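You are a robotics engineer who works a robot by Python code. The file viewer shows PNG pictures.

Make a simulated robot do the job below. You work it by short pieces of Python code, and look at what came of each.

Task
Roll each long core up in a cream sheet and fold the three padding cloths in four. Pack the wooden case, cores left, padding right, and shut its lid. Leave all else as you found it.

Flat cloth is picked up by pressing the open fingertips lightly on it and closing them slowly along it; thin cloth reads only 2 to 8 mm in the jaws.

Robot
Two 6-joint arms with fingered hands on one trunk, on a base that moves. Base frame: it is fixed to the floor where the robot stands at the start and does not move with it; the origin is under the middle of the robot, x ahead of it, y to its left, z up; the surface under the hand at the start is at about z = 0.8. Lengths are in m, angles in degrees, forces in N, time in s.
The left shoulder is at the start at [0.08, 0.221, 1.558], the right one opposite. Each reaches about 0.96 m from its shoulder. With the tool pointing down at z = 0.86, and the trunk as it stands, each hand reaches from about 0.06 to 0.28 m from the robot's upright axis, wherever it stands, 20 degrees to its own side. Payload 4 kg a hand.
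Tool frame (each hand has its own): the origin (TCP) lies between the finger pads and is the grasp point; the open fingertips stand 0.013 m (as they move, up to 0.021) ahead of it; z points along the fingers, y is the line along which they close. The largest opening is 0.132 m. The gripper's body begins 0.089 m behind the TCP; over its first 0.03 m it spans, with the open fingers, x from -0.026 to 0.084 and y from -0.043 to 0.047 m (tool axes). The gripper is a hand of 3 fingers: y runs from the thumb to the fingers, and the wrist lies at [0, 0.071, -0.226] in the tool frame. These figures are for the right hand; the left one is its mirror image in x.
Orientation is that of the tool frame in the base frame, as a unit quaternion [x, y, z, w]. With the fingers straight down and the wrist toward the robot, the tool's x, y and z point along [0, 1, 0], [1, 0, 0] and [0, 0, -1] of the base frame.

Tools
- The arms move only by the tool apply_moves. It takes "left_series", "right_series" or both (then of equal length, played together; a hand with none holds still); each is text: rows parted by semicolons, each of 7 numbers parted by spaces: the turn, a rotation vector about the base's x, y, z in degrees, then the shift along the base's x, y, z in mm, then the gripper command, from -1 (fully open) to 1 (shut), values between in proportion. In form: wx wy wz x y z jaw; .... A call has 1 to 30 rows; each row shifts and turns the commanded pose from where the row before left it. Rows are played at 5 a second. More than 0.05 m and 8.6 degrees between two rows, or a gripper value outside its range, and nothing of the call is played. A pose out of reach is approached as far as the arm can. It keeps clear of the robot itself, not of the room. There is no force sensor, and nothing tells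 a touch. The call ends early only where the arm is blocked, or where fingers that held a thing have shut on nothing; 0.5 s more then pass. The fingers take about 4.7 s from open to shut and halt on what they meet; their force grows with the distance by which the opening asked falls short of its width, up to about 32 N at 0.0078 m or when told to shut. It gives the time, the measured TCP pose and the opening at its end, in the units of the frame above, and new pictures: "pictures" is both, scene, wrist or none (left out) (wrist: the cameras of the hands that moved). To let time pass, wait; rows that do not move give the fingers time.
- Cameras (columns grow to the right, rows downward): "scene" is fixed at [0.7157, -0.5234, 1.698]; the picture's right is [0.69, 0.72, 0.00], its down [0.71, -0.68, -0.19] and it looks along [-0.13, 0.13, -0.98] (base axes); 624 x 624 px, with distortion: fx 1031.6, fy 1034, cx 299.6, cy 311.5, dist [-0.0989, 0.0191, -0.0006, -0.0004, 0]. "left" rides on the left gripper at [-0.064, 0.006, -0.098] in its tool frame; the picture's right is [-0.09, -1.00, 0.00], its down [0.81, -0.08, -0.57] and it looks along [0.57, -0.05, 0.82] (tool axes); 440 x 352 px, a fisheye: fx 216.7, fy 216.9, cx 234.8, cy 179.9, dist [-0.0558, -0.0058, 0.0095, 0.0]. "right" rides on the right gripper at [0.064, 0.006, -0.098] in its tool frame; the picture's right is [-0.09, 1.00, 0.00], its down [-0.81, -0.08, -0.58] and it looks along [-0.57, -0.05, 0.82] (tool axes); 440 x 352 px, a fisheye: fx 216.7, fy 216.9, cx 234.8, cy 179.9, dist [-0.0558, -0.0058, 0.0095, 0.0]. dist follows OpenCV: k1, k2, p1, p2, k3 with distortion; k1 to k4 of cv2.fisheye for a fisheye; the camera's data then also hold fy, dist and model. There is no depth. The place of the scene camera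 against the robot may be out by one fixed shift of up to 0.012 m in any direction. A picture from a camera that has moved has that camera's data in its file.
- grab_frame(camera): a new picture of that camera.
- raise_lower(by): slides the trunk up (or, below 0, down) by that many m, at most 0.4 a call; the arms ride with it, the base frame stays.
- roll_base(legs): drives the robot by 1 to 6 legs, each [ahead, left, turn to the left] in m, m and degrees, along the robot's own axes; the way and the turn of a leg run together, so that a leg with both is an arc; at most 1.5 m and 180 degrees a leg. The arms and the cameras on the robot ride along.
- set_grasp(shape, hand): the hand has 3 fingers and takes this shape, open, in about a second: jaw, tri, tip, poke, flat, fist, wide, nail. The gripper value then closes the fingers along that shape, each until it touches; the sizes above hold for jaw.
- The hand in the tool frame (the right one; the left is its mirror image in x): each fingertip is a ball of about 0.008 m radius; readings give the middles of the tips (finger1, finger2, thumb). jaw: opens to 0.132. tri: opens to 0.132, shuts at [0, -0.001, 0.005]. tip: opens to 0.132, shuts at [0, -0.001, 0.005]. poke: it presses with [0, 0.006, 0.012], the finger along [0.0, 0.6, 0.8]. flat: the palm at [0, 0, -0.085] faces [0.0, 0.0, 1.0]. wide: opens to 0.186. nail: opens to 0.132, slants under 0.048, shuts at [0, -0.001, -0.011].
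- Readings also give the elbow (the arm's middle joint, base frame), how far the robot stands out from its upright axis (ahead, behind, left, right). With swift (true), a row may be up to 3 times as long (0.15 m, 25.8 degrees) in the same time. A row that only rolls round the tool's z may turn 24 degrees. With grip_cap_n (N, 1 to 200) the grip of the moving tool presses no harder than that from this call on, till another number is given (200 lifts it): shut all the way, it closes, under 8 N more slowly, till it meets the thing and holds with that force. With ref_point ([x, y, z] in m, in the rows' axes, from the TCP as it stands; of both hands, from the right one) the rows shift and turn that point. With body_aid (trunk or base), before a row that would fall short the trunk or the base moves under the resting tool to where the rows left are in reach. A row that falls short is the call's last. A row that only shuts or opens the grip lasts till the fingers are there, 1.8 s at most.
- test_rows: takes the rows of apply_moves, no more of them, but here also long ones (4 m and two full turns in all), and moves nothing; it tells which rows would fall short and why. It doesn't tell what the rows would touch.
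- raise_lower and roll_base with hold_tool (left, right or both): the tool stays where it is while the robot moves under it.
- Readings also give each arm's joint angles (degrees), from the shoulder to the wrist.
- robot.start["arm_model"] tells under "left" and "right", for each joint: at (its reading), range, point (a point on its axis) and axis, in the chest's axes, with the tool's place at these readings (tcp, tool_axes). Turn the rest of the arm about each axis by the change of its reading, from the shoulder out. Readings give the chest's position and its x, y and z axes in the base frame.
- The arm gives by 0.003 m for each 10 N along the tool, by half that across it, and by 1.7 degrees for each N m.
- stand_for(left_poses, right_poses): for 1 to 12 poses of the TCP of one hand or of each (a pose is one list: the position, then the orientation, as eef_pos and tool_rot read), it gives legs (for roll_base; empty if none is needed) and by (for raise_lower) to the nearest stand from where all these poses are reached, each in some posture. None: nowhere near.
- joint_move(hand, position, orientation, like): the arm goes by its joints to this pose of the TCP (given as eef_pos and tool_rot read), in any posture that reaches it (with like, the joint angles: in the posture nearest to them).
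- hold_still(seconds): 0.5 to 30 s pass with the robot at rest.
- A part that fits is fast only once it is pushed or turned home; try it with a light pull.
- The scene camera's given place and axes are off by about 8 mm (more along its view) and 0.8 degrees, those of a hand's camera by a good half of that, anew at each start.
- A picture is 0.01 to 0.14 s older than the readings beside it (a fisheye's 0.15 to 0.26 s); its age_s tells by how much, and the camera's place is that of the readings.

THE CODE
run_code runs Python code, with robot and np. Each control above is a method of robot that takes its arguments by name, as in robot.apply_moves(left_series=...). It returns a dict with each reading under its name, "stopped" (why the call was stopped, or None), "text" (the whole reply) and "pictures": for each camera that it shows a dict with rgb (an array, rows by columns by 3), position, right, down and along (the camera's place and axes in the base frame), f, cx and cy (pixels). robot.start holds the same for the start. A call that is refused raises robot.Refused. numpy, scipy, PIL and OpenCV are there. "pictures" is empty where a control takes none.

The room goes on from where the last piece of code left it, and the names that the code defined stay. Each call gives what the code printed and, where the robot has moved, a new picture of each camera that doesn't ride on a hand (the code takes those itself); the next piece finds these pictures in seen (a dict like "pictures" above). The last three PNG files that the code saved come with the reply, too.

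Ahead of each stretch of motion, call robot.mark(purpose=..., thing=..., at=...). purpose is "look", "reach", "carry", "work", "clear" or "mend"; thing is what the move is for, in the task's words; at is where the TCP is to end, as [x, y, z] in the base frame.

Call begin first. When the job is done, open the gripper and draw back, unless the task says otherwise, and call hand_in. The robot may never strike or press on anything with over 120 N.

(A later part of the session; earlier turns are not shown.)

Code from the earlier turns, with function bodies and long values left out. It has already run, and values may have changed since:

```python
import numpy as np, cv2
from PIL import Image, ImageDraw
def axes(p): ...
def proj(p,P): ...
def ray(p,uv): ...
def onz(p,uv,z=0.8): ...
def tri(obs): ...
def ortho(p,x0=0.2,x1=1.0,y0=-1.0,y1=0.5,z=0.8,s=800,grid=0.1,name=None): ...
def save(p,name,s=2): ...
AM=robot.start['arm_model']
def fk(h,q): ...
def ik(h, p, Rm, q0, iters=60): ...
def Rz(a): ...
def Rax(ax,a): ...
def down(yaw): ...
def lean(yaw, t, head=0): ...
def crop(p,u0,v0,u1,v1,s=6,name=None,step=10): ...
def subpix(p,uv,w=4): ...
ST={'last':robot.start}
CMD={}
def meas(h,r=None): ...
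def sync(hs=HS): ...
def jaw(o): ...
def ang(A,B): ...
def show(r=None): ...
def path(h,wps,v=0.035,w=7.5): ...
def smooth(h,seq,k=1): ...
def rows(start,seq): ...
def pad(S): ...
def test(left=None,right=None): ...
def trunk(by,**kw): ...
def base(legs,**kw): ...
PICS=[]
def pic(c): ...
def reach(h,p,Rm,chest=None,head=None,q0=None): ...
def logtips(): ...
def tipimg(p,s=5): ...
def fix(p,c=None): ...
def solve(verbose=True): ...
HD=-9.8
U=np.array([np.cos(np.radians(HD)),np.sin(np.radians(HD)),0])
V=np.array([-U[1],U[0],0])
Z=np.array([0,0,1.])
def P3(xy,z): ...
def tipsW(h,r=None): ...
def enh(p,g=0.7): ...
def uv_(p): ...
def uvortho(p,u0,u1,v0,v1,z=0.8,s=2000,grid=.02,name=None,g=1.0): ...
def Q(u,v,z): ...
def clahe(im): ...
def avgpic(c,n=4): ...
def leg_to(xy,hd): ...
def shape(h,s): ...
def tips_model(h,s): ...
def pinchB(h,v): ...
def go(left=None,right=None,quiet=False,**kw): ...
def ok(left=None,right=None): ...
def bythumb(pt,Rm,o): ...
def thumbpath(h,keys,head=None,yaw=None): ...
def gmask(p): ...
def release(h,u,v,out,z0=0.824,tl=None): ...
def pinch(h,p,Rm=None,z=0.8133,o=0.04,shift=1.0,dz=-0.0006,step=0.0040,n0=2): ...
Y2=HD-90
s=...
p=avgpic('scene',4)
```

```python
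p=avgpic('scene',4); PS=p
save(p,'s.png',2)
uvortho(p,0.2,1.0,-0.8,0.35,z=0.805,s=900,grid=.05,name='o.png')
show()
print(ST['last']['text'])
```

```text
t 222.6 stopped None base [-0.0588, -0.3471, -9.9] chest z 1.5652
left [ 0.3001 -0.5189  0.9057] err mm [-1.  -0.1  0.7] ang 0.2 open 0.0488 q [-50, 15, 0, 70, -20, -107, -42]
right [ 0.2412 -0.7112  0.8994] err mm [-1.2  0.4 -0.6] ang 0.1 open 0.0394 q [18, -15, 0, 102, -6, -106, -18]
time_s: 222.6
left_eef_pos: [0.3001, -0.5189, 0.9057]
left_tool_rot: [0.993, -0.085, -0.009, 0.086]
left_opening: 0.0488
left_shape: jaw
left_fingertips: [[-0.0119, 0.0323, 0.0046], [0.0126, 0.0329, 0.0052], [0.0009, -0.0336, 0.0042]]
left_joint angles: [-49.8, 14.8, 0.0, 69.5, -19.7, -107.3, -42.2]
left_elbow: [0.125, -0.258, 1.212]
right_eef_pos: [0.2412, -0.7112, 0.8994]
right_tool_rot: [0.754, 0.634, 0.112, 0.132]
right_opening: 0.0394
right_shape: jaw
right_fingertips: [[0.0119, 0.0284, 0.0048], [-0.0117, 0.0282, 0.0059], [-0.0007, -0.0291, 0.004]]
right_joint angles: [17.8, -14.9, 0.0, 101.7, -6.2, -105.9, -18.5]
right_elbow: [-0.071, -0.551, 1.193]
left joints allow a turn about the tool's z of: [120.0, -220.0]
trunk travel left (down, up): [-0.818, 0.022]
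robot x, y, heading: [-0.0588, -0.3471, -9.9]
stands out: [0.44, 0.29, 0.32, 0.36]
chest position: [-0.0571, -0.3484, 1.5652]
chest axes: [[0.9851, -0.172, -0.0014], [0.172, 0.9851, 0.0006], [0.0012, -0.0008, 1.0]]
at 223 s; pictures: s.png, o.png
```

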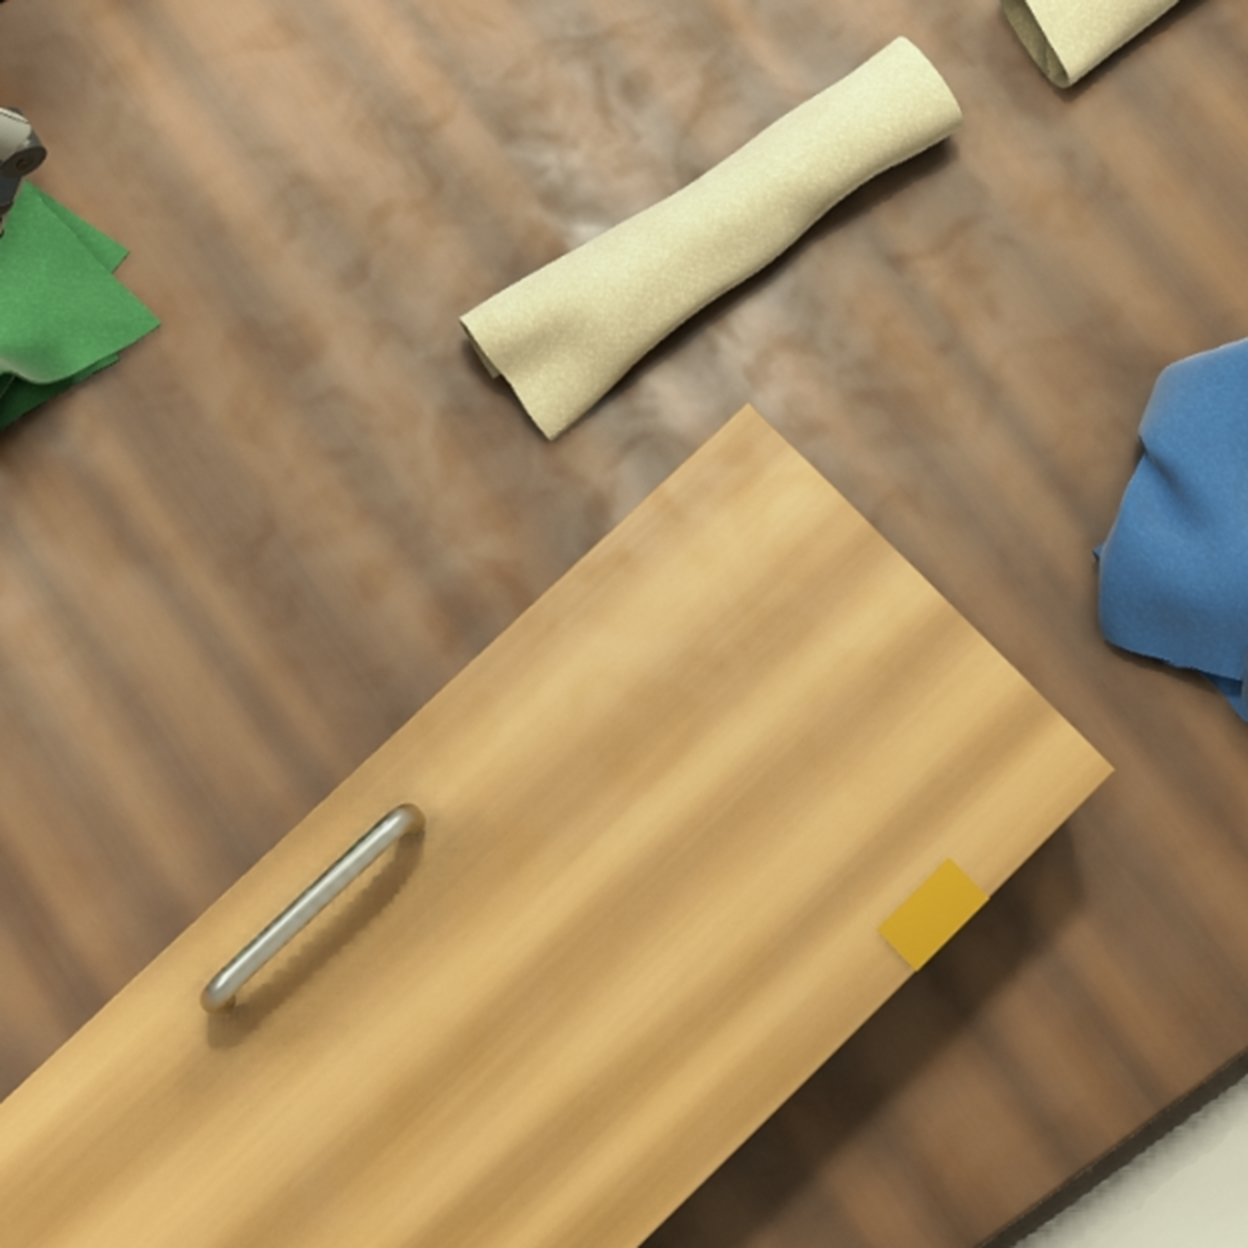

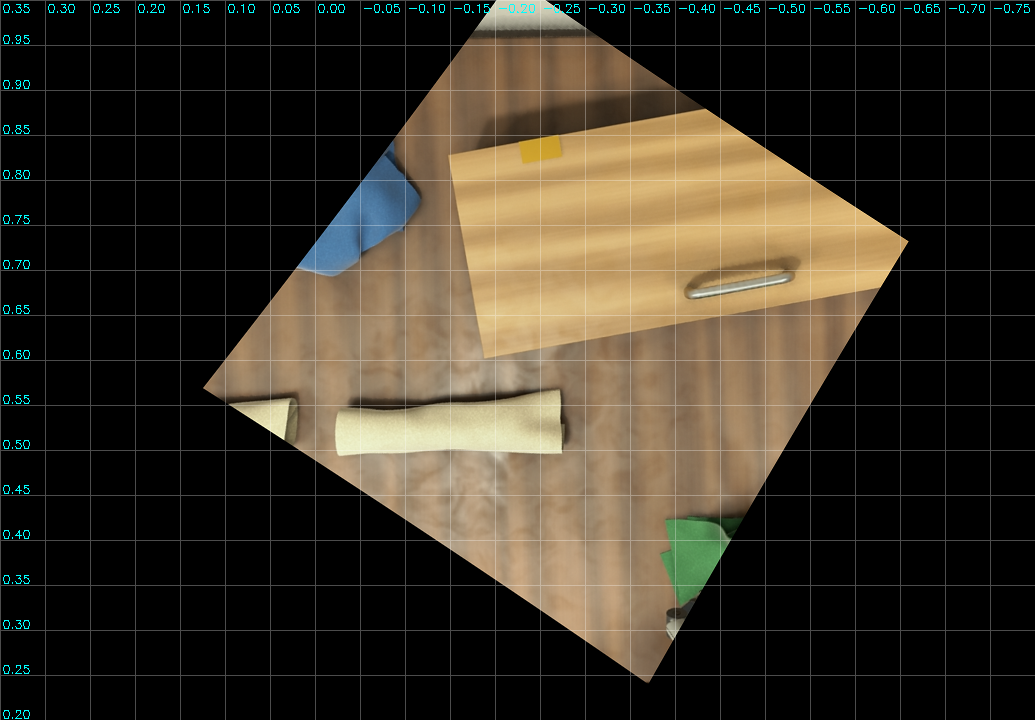

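```python
pl=avgpic('left',4); pr=avgpic('right',4)
save(pl,'l.png',2); save(pr,'r.png',2)
uvortho(pl,0.22,0.62,-0.68,-0.25,z=0.805,s=2000,grid=.02,name='o.png')
import os; print(os.listdir('.')); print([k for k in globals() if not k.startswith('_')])
```

```text
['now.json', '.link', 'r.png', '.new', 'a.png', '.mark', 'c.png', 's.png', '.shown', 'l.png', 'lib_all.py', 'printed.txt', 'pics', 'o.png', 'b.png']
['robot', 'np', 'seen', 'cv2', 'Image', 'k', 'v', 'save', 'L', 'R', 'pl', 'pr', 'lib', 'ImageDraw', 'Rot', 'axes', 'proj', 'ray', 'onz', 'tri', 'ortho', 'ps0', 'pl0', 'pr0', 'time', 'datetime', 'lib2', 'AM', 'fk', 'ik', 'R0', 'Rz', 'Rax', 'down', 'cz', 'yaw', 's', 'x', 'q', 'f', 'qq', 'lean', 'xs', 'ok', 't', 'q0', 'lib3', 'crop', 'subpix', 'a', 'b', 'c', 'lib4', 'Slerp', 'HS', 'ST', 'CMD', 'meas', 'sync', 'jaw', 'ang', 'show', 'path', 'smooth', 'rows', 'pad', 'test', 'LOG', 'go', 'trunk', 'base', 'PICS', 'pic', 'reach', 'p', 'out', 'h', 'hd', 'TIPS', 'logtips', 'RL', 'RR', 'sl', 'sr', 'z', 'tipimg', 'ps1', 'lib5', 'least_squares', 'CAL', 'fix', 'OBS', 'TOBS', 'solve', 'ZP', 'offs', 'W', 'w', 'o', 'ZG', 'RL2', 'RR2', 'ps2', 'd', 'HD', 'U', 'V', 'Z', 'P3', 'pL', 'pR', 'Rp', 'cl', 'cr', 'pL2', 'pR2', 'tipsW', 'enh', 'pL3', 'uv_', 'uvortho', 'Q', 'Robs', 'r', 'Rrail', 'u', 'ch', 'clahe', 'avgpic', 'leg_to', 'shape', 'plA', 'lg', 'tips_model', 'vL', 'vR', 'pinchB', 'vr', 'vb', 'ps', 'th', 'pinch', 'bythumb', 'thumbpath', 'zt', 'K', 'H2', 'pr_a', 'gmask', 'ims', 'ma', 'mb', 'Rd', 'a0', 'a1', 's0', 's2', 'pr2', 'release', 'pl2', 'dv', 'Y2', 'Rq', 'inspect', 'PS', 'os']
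at 223 s; pictures: l.png, r.png, o.png
```

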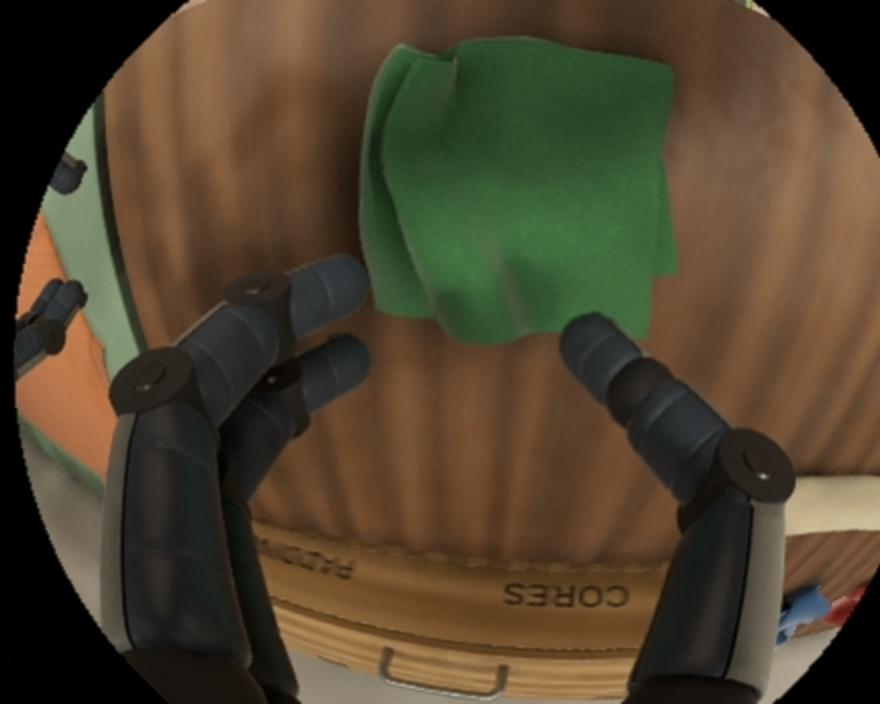

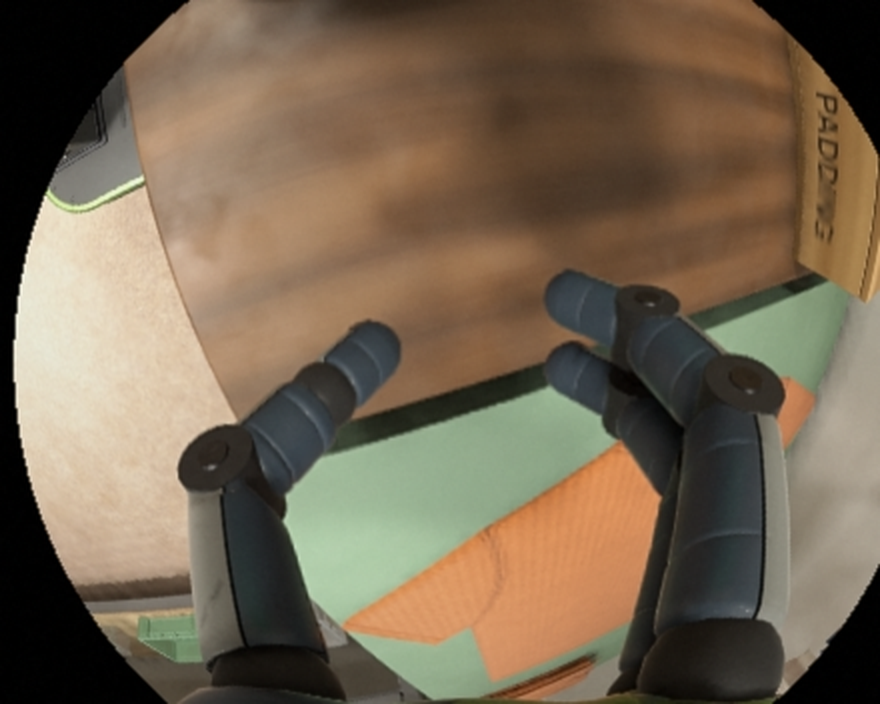

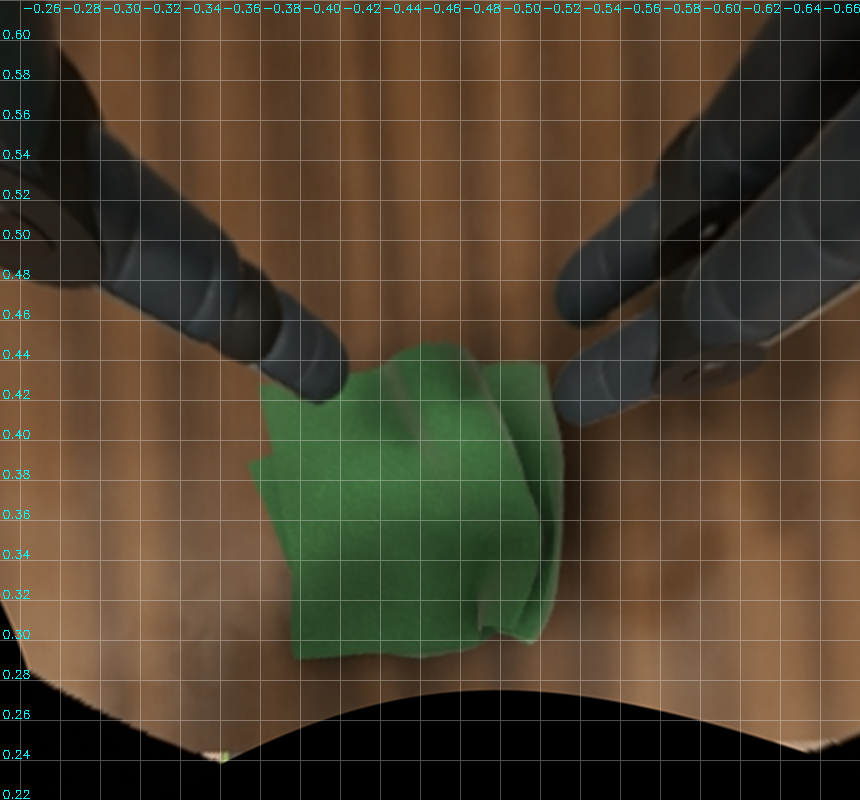

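```python
sc=[]
for i,p in enumerate(PICS):
    if p['cam']=='scene': continue
    a=p['rgb'].astype(int)
    nb=((a[...,2]>a[...,0]+35)&(a[...,2]>90)).sum(); nr=((a[...,0]>a[...,1]*2.0)&(a[...,0]>90)&(a[...,0]>a[...,2]*2)&(abs(a[...,1]-a[...,2])<20)).sum()
    sc.append((nb,nr,i,p['cam'],np.round(p['position'],2)))
for s_ in sorted(sc,key=lambda x:-x[0])[:6]: print(s_)
print()
for s_ in sorted(sc,key=lambda x:-x[1])[:6]: print(s_)
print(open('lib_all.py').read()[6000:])
```

```text
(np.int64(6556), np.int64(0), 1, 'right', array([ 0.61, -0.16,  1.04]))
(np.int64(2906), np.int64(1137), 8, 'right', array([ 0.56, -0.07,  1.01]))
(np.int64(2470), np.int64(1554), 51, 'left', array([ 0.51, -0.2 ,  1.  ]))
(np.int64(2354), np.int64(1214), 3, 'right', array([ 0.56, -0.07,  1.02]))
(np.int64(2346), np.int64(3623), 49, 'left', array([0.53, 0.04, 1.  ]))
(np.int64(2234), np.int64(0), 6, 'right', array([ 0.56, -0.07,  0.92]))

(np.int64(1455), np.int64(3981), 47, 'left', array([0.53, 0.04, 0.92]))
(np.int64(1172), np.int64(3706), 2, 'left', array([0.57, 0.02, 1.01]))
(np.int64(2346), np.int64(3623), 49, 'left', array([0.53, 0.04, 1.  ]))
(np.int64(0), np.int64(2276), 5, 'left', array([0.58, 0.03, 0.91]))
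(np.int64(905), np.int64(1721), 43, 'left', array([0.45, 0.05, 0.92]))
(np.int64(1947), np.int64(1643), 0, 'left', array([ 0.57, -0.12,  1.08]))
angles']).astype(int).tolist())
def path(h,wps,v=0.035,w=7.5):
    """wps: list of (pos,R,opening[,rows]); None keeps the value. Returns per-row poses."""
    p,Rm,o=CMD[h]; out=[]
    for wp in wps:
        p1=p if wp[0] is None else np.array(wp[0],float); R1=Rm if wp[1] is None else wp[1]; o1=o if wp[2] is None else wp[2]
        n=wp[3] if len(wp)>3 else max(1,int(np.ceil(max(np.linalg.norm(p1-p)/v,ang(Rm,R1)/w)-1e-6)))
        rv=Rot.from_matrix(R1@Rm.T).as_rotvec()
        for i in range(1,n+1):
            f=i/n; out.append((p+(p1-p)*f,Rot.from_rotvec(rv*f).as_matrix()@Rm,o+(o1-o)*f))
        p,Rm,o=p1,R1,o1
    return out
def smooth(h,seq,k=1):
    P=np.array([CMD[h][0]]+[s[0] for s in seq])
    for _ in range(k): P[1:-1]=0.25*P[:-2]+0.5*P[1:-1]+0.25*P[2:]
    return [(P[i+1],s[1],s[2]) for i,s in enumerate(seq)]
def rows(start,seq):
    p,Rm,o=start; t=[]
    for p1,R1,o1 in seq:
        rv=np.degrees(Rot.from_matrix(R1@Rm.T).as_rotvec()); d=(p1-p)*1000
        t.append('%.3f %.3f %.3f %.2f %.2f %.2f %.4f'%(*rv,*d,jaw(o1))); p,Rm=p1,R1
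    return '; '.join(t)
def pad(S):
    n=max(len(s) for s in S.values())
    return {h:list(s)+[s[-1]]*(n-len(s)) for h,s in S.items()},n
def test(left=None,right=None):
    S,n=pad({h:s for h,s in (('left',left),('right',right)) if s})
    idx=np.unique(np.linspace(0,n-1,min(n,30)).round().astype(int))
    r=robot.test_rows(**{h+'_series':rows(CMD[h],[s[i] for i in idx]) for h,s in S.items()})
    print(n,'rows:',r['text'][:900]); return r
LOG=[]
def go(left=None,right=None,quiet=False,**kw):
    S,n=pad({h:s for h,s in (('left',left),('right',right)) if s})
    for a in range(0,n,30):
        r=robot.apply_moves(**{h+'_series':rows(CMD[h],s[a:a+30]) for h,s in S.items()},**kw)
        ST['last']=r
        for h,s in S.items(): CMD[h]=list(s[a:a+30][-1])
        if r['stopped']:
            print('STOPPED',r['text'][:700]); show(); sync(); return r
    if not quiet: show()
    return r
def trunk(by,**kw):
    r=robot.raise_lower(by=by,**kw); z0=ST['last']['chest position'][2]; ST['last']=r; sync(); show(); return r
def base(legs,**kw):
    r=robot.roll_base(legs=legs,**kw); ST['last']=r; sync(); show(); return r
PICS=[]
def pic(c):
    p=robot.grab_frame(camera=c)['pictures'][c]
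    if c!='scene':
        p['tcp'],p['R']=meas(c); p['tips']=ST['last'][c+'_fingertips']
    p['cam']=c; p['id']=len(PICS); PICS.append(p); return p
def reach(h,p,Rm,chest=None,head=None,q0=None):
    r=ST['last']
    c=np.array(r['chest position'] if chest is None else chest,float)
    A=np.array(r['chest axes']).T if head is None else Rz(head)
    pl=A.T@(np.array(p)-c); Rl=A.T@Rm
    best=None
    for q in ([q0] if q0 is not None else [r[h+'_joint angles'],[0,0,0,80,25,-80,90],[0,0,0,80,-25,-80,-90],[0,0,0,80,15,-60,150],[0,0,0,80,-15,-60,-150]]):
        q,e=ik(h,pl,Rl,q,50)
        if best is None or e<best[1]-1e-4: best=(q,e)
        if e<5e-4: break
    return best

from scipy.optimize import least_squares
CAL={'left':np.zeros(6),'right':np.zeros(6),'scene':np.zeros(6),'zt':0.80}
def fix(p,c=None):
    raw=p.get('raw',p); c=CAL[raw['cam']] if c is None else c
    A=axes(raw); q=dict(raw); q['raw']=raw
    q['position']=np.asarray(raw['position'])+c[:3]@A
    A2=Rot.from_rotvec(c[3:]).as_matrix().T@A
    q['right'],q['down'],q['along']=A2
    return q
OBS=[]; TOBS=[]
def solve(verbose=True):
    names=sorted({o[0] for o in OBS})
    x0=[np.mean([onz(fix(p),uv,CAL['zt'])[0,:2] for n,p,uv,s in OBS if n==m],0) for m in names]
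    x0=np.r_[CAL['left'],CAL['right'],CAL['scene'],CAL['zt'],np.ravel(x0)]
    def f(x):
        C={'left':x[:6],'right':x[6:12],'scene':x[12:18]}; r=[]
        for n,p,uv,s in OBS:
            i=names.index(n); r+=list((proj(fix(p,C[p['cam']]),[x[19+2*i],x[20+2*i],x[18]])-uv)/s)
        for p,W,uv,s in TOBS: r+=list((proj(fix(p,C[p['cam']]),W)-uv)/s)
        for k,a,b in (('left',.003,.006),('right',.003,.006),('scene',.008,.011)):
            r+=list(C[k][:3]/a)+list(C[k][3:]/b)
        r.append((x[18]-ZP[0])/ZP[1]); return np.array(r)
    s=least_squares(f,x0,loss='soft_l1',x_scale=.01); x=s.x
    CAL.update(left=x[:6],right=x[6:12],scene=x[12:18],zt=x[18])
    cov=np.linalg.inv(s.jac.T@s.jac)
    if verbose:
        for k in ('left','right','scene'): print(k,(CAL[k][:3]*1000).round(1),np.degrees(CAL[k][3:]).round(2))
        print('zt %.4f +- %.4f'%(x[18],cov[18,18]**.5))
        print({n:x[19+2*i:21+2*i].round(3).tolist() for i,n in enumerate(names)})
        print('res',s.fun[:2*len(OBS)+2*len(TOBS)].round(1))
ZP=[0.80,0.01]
at 223 s; pictures: none, as the robot has not moved
```

```python
ims=[cv2.resize(enh(PICS[i],1.0)['rgb'] if False else PICS[i]['rgb'],None,fx=2,fy=2,interpolation=cv2.INTER_CUBIC) for i in (1,49,2,47)]
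Image.fromarray(np.vstack([np.hstack(ims[:2]),np.hstack(ims[2:])])).save('a.png')
A=[uvortho(PICS[i],0.6,0.98,-0.2,0.35,z=0.81,s=1500,grid=.05) for i in (1,49,2,51)]
Image.fromarray(np.vstack([np.hstack(A[:2]),np.hstack(A[2:])])).save('b.png')
```

```text
at 223 s; pictures: a.png, b.png
```

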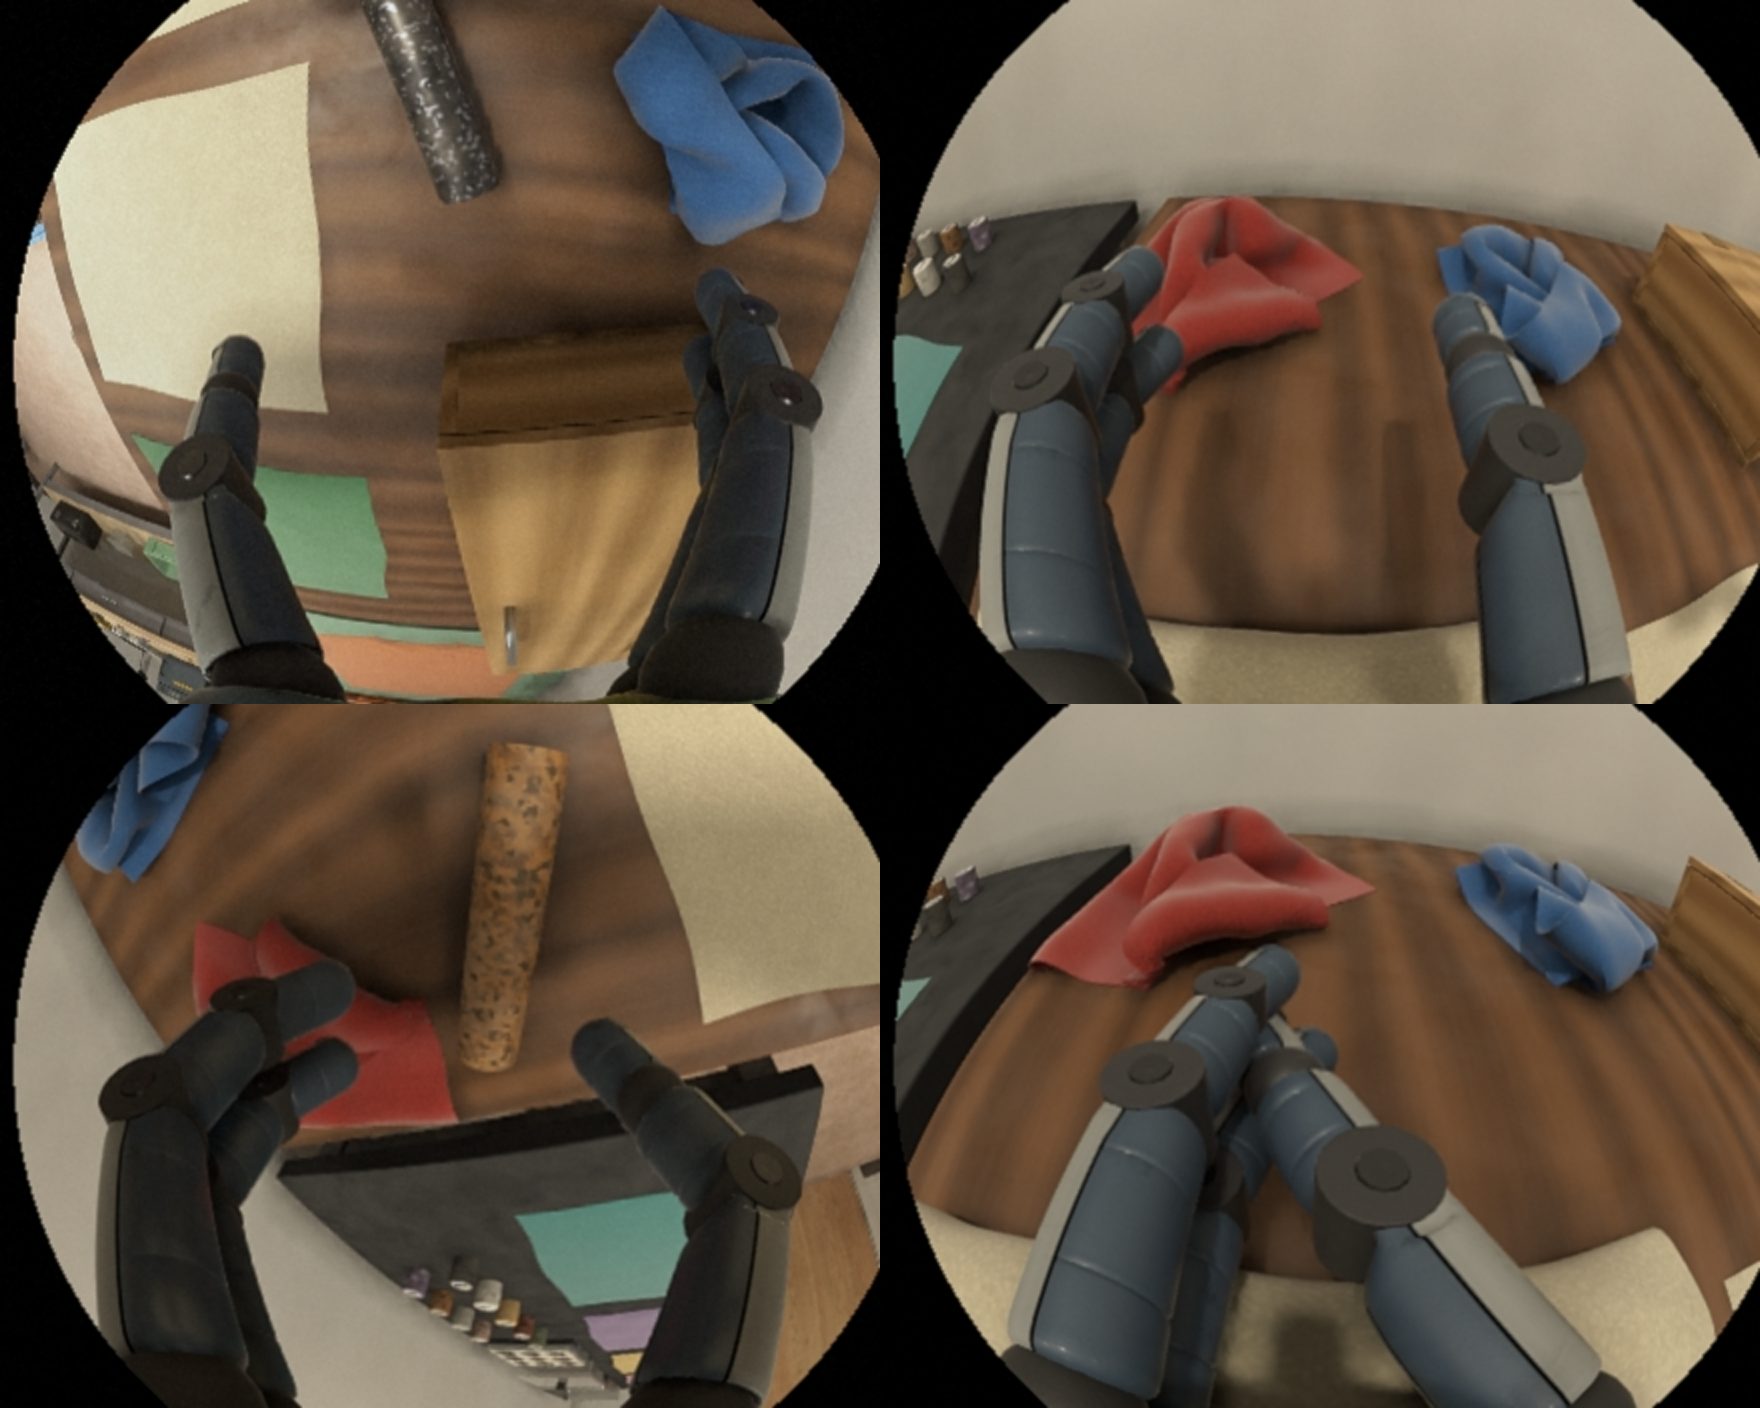

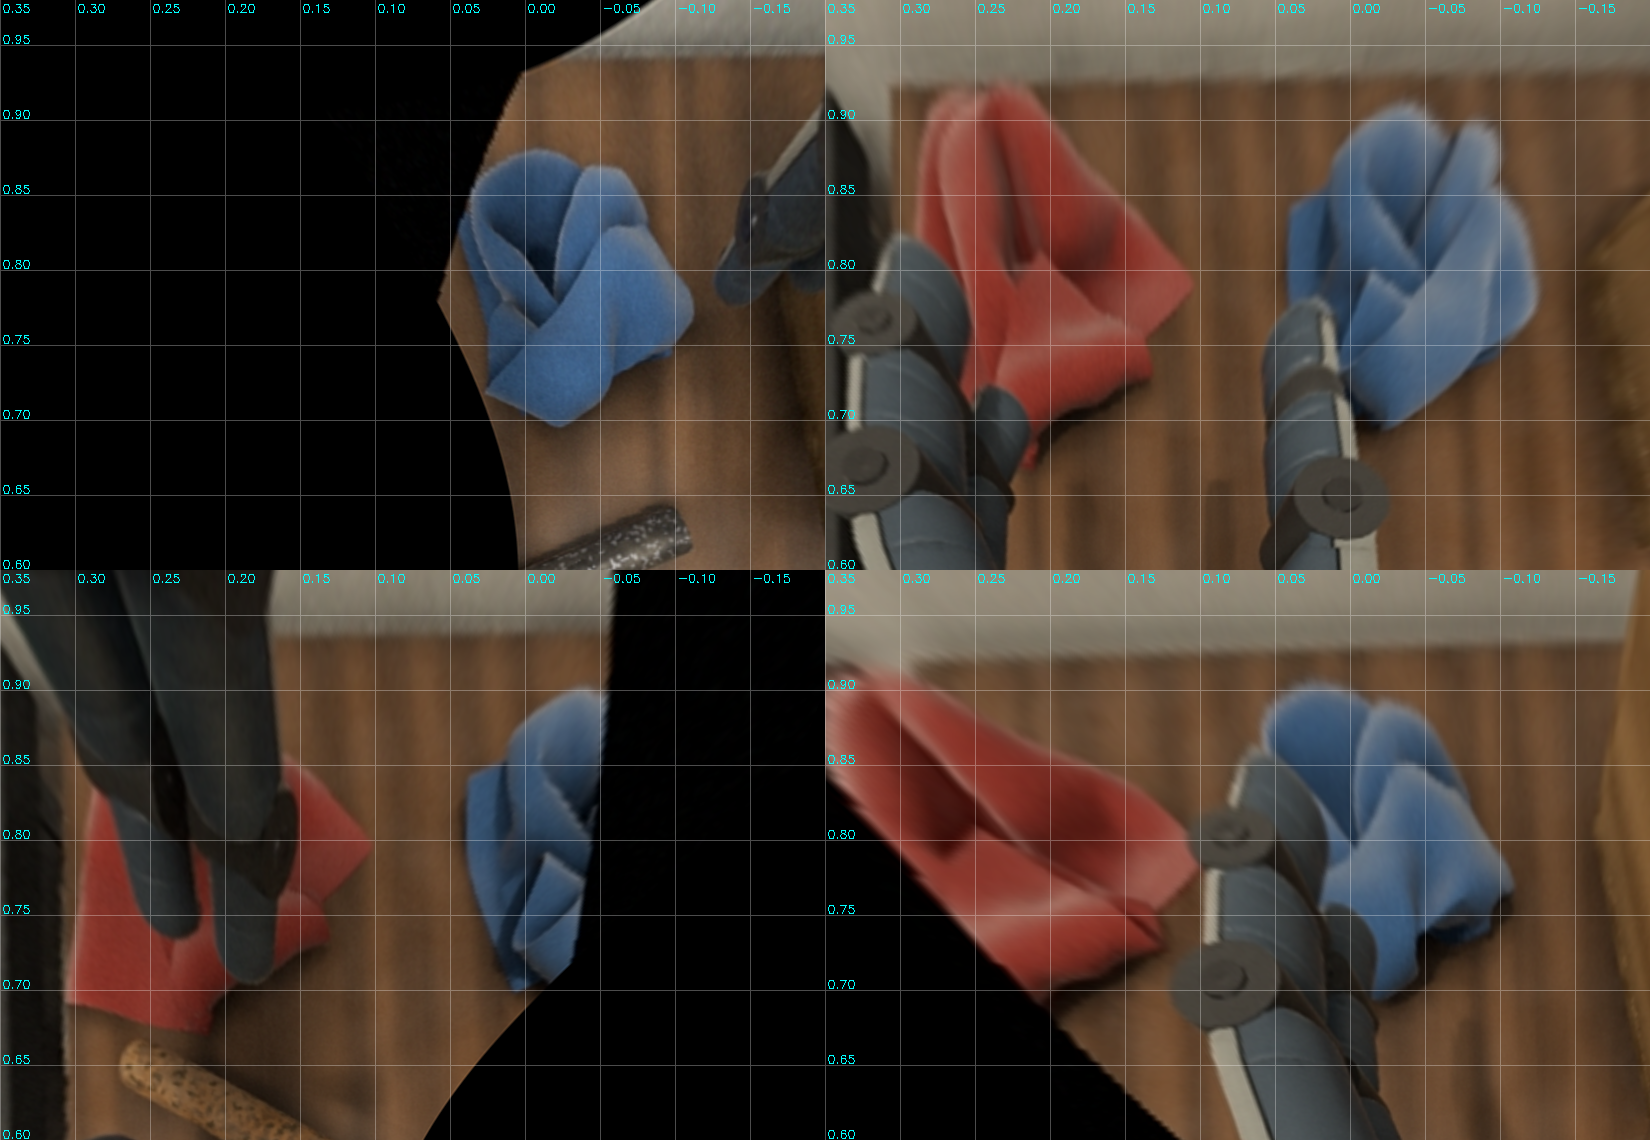

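```python
def bbox(p,col):
    a=p['rgb'].astype(int)
    m=((a[...,2]>a[...,0]+35)&(a[...,2]>70)&(a[...,2]>a[...,1]+20)) if col=='b' else ((a[...,0]>a[...,1]*2.0)&(a[...,0]>90)&(a[...,0]>a[...,2]*2)&(abs(a[...,1]-a[...,2])<20))
    n,lab,st,_=cv2.connectedComponentsWithStats(m.astype(np.uint8)); k=1+np.argmax(st[1:,4]); return st[k,:4]
def sheet(ids,col,name,S=130,s=4,nc=3):
    out=[]
    for i in ids:
        p=PICS[i]; x,y,w,h=bbox(p,col); cx,cy=x+w//2,y+h//2
        im=crop(p,int(cx-S//2),int(cy-S//2),int(cx+S//2),int(cy+S//2),s); ImageDraw.Draw(im).text((30,S*s-15),'#%d %s %s'%(i,p['cam'],np.round(np.r_[uv_(p['position'])[:2],p['position'][2]],2)),fill=(255,255,0)); out.append(np.array(im))
    while len(out)%nc: out.append(out[0]*0)
    Image.fromarray(np.vstack([np.hstack(out[i:i+nc]) for i in range(0,len(out),nc)])).save(name)
sheet([1,49,2,47,8,51,0,3,6],'b','a.png')
```

```text
Traceback (most recent call last):
  File "code91", line 12, in <module>
    sheet([1,49,2,47,8,51,0,3,6],'b','a.png')
    ~~~~~^^^^^^^^^^^^^^^^^^^^^^^^^^^^^^^^^^^^
  File "code91", line 9, in sheet
    im=crop(p,int(cx-S//2),int(cy-S//2),int(cx+S//2),int(cy+S//2),s); ImageDraw.Draw(im).text((30,S*s-15),'#%d %s %s'%(i,p['cam'],np.round(np.r_[uv_(p['position'])[:2],p['position'][2]],2)),fill=(255,255,0)); out.append(np.array(im))
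                                                                                                                                           ~~~~~^^^^^^^^^^^^^^^^^^^^^^^^^^^^^^^^^^^^^^^^^
ValueError: all the input arrays must have same number of dimensions, but the array at index 0 has 2 dimension(s) and the array at index 1 has 1 dimension(s)
at 223 s; pictures: none, as the robot has not moved
```

```python
print(uv_(np.array([0.5,0.1,0.9])))
def T(p): return np.array([np.dot(p,U),np.dot(p,V),p[2]])
def sheet(ids,col,name,S=130,s=4,nc=3):
    out=[]
    for i in ids:
        p=PICS[i]; x,y,w,h=bbox(p,col); cx,cy=x+w//2,y+h//2
        im=crop(p,int(cx-S//2),int(cy-S//2),int(cx+S//2),int(cy+S//2),s); ImageDraw.Draw(im).text((30,S*s-15),'#%d %s %s'%(i,p['cam'],T(p['position']).round(2)),fill=(255,255,0)); out.append(np.array(im))
    while len(out)%nc: out.append(out[0]*0)
    Image.fromarray(np.vstack([np.hstack(out[i:i+nc]) for i in range(0,len(out),nc)])).save(name)
sheet([1,49,2,47,8,51,0,3,6],'b','a.png')
```

```text
[[0.4757 0.1836]]
at 223 s; pictures: a.png
```

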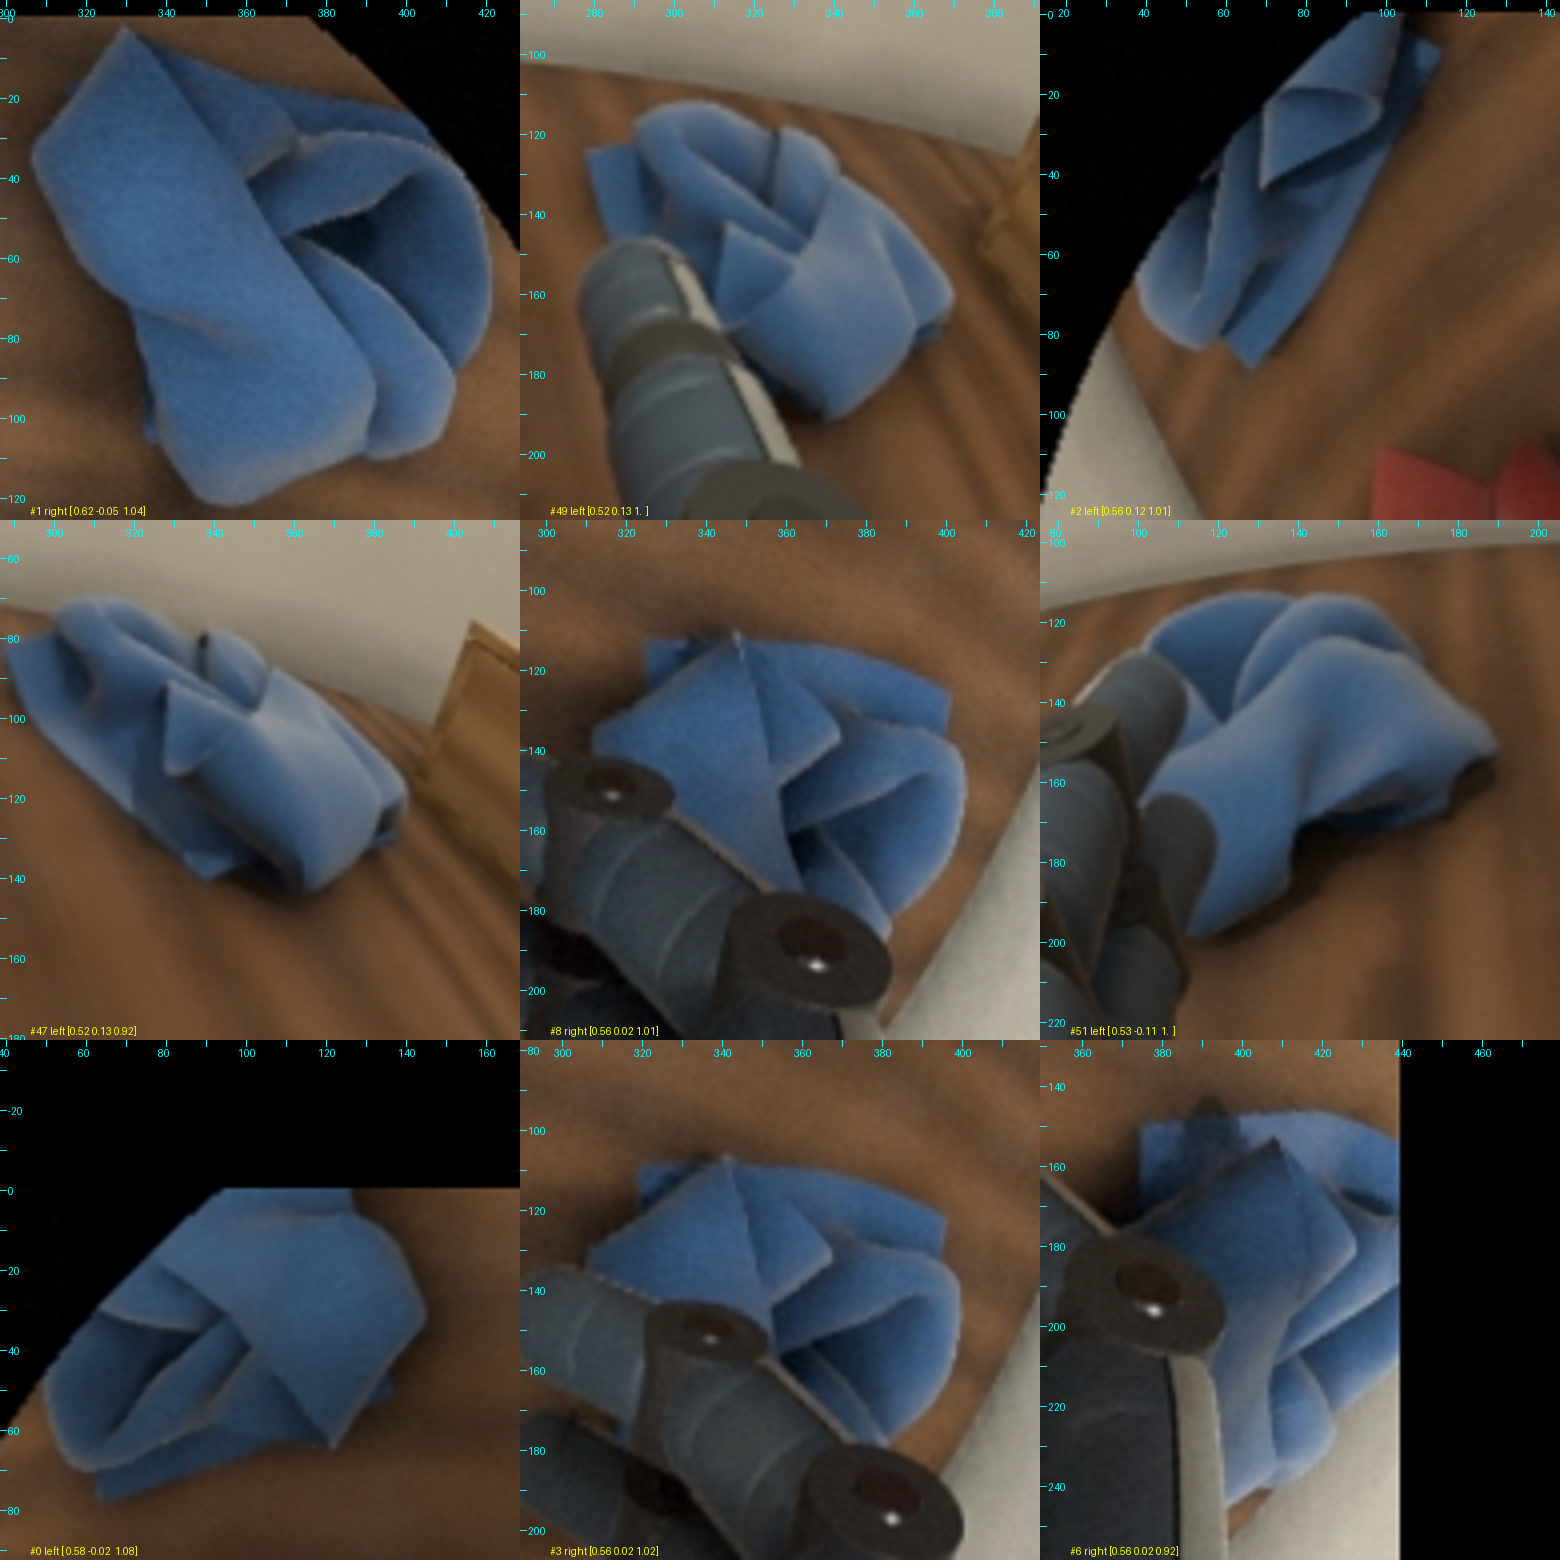

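```python
def tr(d):
    X,e=tri([(fix(PICS[i]),uv) for i,uv in d.items()]); print(T(X).round(4),np.round(np.array(e)*1000,1)); return X
bP=tr({1:(329.5,2.5),8:(348,110.5),3:(341,106.5),6:(408,153),0:(122,64),47:(329,113),2:(70,19)})
bQ=tr({1:(373,31),8:(373,137),3:(367,131),6:(428,181),47:(329,92),49:(313,143),2:(69.5,43)})
bR=tr({8:(401,126),2:(66,88),49:(278,125),47:(288,82),0:(63,77)})
bS=tr({8:(325,114),2:(113,9),47:(338,140),6:(374,149),0:(137,50)})
sheet([47,49,2,5,43,0,8,51,3],'r','a.png',S=170,s=3)
```

```text
[0.705  0.0176 0.8427] [ 2.8  4.   4.5  8.6  0.3 13.9 27.2]
[0.7587 0.0076 0.8371] [3.9 0.6 2.4 3.  1.5 1.7 2.2]
[0.8314 0.0417 0.8168] [0.9 2.8 2.4 0.2 1.9]
[0.7056 0.0034 0.8025] [0.6 2.9 2.3 2.2 1. ]
at 223 s; pictures: a.png
```

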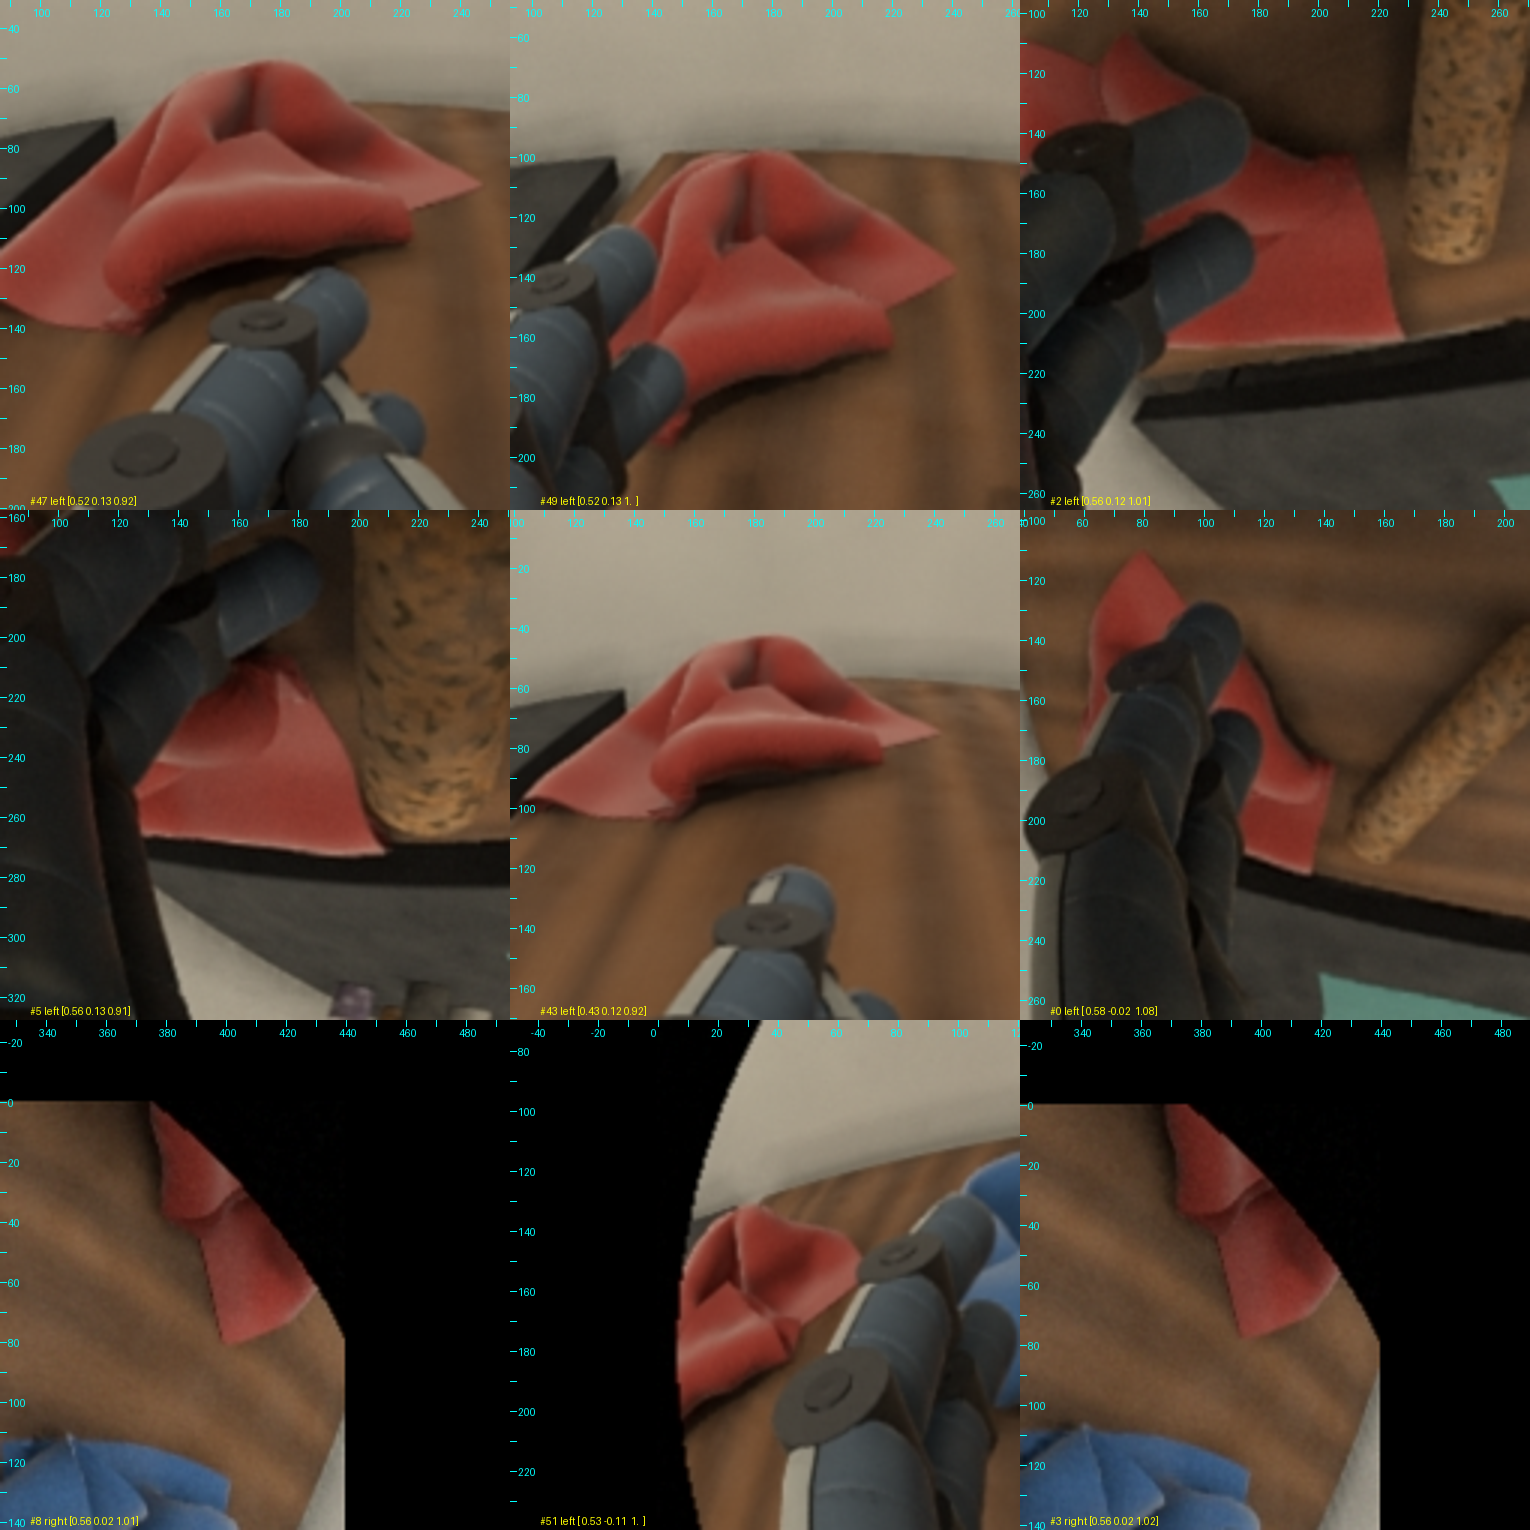

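```python
bP=tr({1:(329.5,2.5),8:(348,110.5),3:(341,106.5),6:(408,153),0:(122,64)})
for i in (2,47,49): print(i,proj(fix(PICS[i]),bP).round(1))
print(AM['left']['range'],AM['right']['range'])
def rch(h,u,v,z,Rm,cz,vb,ub=0.0):
    q,e=reach(h,Q(u,v,z),Rm,chest=Q(ub,vb,cz),head=HD); return q,e
def minlean(h,u,v,z,yaw,head,cz,vb,ub=0.0,ts=range(0,95,5)):
    g=[t for t in ts if rch(h,u,v,z,lean(HD+yaw,t,HD+head),cz,vb,ub)[1]<1e-3]
    return (g[0],g[-1]) if g else None
import time; t0=time.time()
for z in (1.15,1.27):
    for yaw in (0,-90,90):
        print('hold',z,yaw,minlean('left',0.42,-0.08,z,yaw,0,1.565,-0.12,ts=range(0,100,10)))
for head in (90,60,30):
    for yaw in (0,-30,30):
        print('right air',head,yaw,minlean('right',0.42,-0.12,1.0,yaw,head,1.565,-0.12,ts=range(0,100,10)))
print(time.time()-t0)
```

```text
[0.7112 0.0198 0.8297] [1.4 1.2 0.6 0.2 1. ]
2 [98.8 25.5]
47 [333.2 115.5]
49 [312.2 168.3]
[[-107.0, 107.0], [-66.0, 124.0], [0.0, 0.0], [2.0, 147.0], [-164.0, 164.0], [-115.0, 115.0], [-172.0, 172.0]] [[-107.0, 107.0], [-66.0, 124.0], [0.0, 0.0], [2.0, 147.0], [-164.0, 164.0], [-115.0, 115.0], [-172.0, 172.0]]
hold 1.15 0 (60, 90)
hold 1.15 -90 (50, 90)
hold 1.15 90 (0, 90)
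hold 1.27 0 (70, 90)
hold 1.27 -90 (60, 90)
hold 1.27 90 (20, 90)
right air 90 0 None
right air 90 -30 None
right air 90 30 (80, 90)
right air 60 0 (40, 90)
right air 60 -30 (20, 90)
right air 60 30 (40, 90)
right air 30 0 (30, 90)
right air 30 -30 (10, 90)
right air 30 30 (30, 90)
6.810882806777954
at 223 s; pictures: none, as the robot has not moved
```

```python
b3=tr({1:(360,40),8:(353,149),3:(352,143),49:(330,155),47:(350,99),2:(70,19)})
n=np.cross(bP-bQ,b3-bQ); n/=np.linalg.norm(n); print('flap normal',T(n).round(2))
print(robot.start['stands out'], robot.start['chest position'])
for hd_ in (-30,-45,-60,-90):
    for t in (30,45,60):
        g=[cz for cz in np.arange(1.56,1.24,-0.04) if rch('left',0.748,0.003,0.835,lean(HD+hd_,t,HD+hd_),cz,-0.12)[1]<1e-3]
        print(hd_,t,np.round(g,2))
```

```text
[ 0.7383 -0.0137  0.8399] [4.4 3.1 2.7 5.6 3.9 4.3]
flap normal [-0.09  0.22  0.97]
[0.73, 0.29, 0.31, 0.3] [0.0078, -0.0034, 1.5583]
-30 30 [1.4  1.36 1.32 1.28]
-30 45 [1.44 1.4  1.36 1.32 1.28 1.24]
-30 60 [1.48 1.44 1.4  1.36 1.32 1.28 1.24]
-45 30 [1.36 1.32 1.28 1.24]
-45 45 [1.44 1.4  1.36 1.32 1.28 1.24]
-45 60 [1.44 1.4  1.36 1.32 1.28 1.24]
-60 30 [1.36 1.32 1.28 1.24]
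-60 45 [1.4  1.36 1.32 1.28 1.24]
-60 60 [1.4  1.36 1.32 1.28 1.24]
-90 30 [1.28 1.24]
-90 45 [1.28 1.24]
-90 60 [1.24]
at 223 s; pictures: none, as the robot has not moved
```

```python
RG=lean(HD-55,55,HD-55); G=Q(0.748,0.002,0.836)
pre=G-0.075*RG[:,2]+[0,0,0.02]
off=-0.232*V+0.155*Z
R2=lean(HD-30,65,HD+60)
sl=smooth('left',path('left',[(Q(0.50,-0.33,1.0),lean(HD-72,35,HD-60),0.04),(pre+off,RG,0.034)],v=0.04,w=8))
sr=smooth('right',path('right',[(Q(0.36,-0.58,1.0),lean(HD-15,45,HD+30),0.04),(Q(0.40,-0.27-0.232,1.10),R2,0.05)],v=0.04,w=8))
print(T(pre))
if ok(sl,sr):
    robot.mark(purpose='reach',thing='blue padding cloth',at=pre.tolist())
    r=go(sl,sr)
    if not r['bad']:
        base([leg_to(Q(0.0,-0.12,0),HD)]); trunk(1.41-ST['last']['chest position'][2])
        pl=avgpic('left'); pr=avgpic('right'); save(pl,'l.png'); save(pr,'r.png')
```

```text
[0.71276153 0.05232576 0.89901823]
12 rows: right hand would fall short: row 6, 7, 8, 9, 10, 11 (row 6: joint 5 at its end (1 is at the shoulder); short by 0.003 m and 1.0 degrees; the last pose is in reach with the trunk moved by -0.4 m; with body_aid the robot looks for a place from which the rows are in reach)
left fingertips at the last pose, as now bent (base frame): [[0.67, -0.324, 1.078], [0.691, -0.315, 1.078], [0.664, -0.284, 1.024]]
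right fingertips at the last pose, as now bent (base frame): [[0.335, -0.572, 1.108], [0.329, -0.579, 1.086], [0.287, -0.54, 1.098]]
at 223 s; pictures: scene
```

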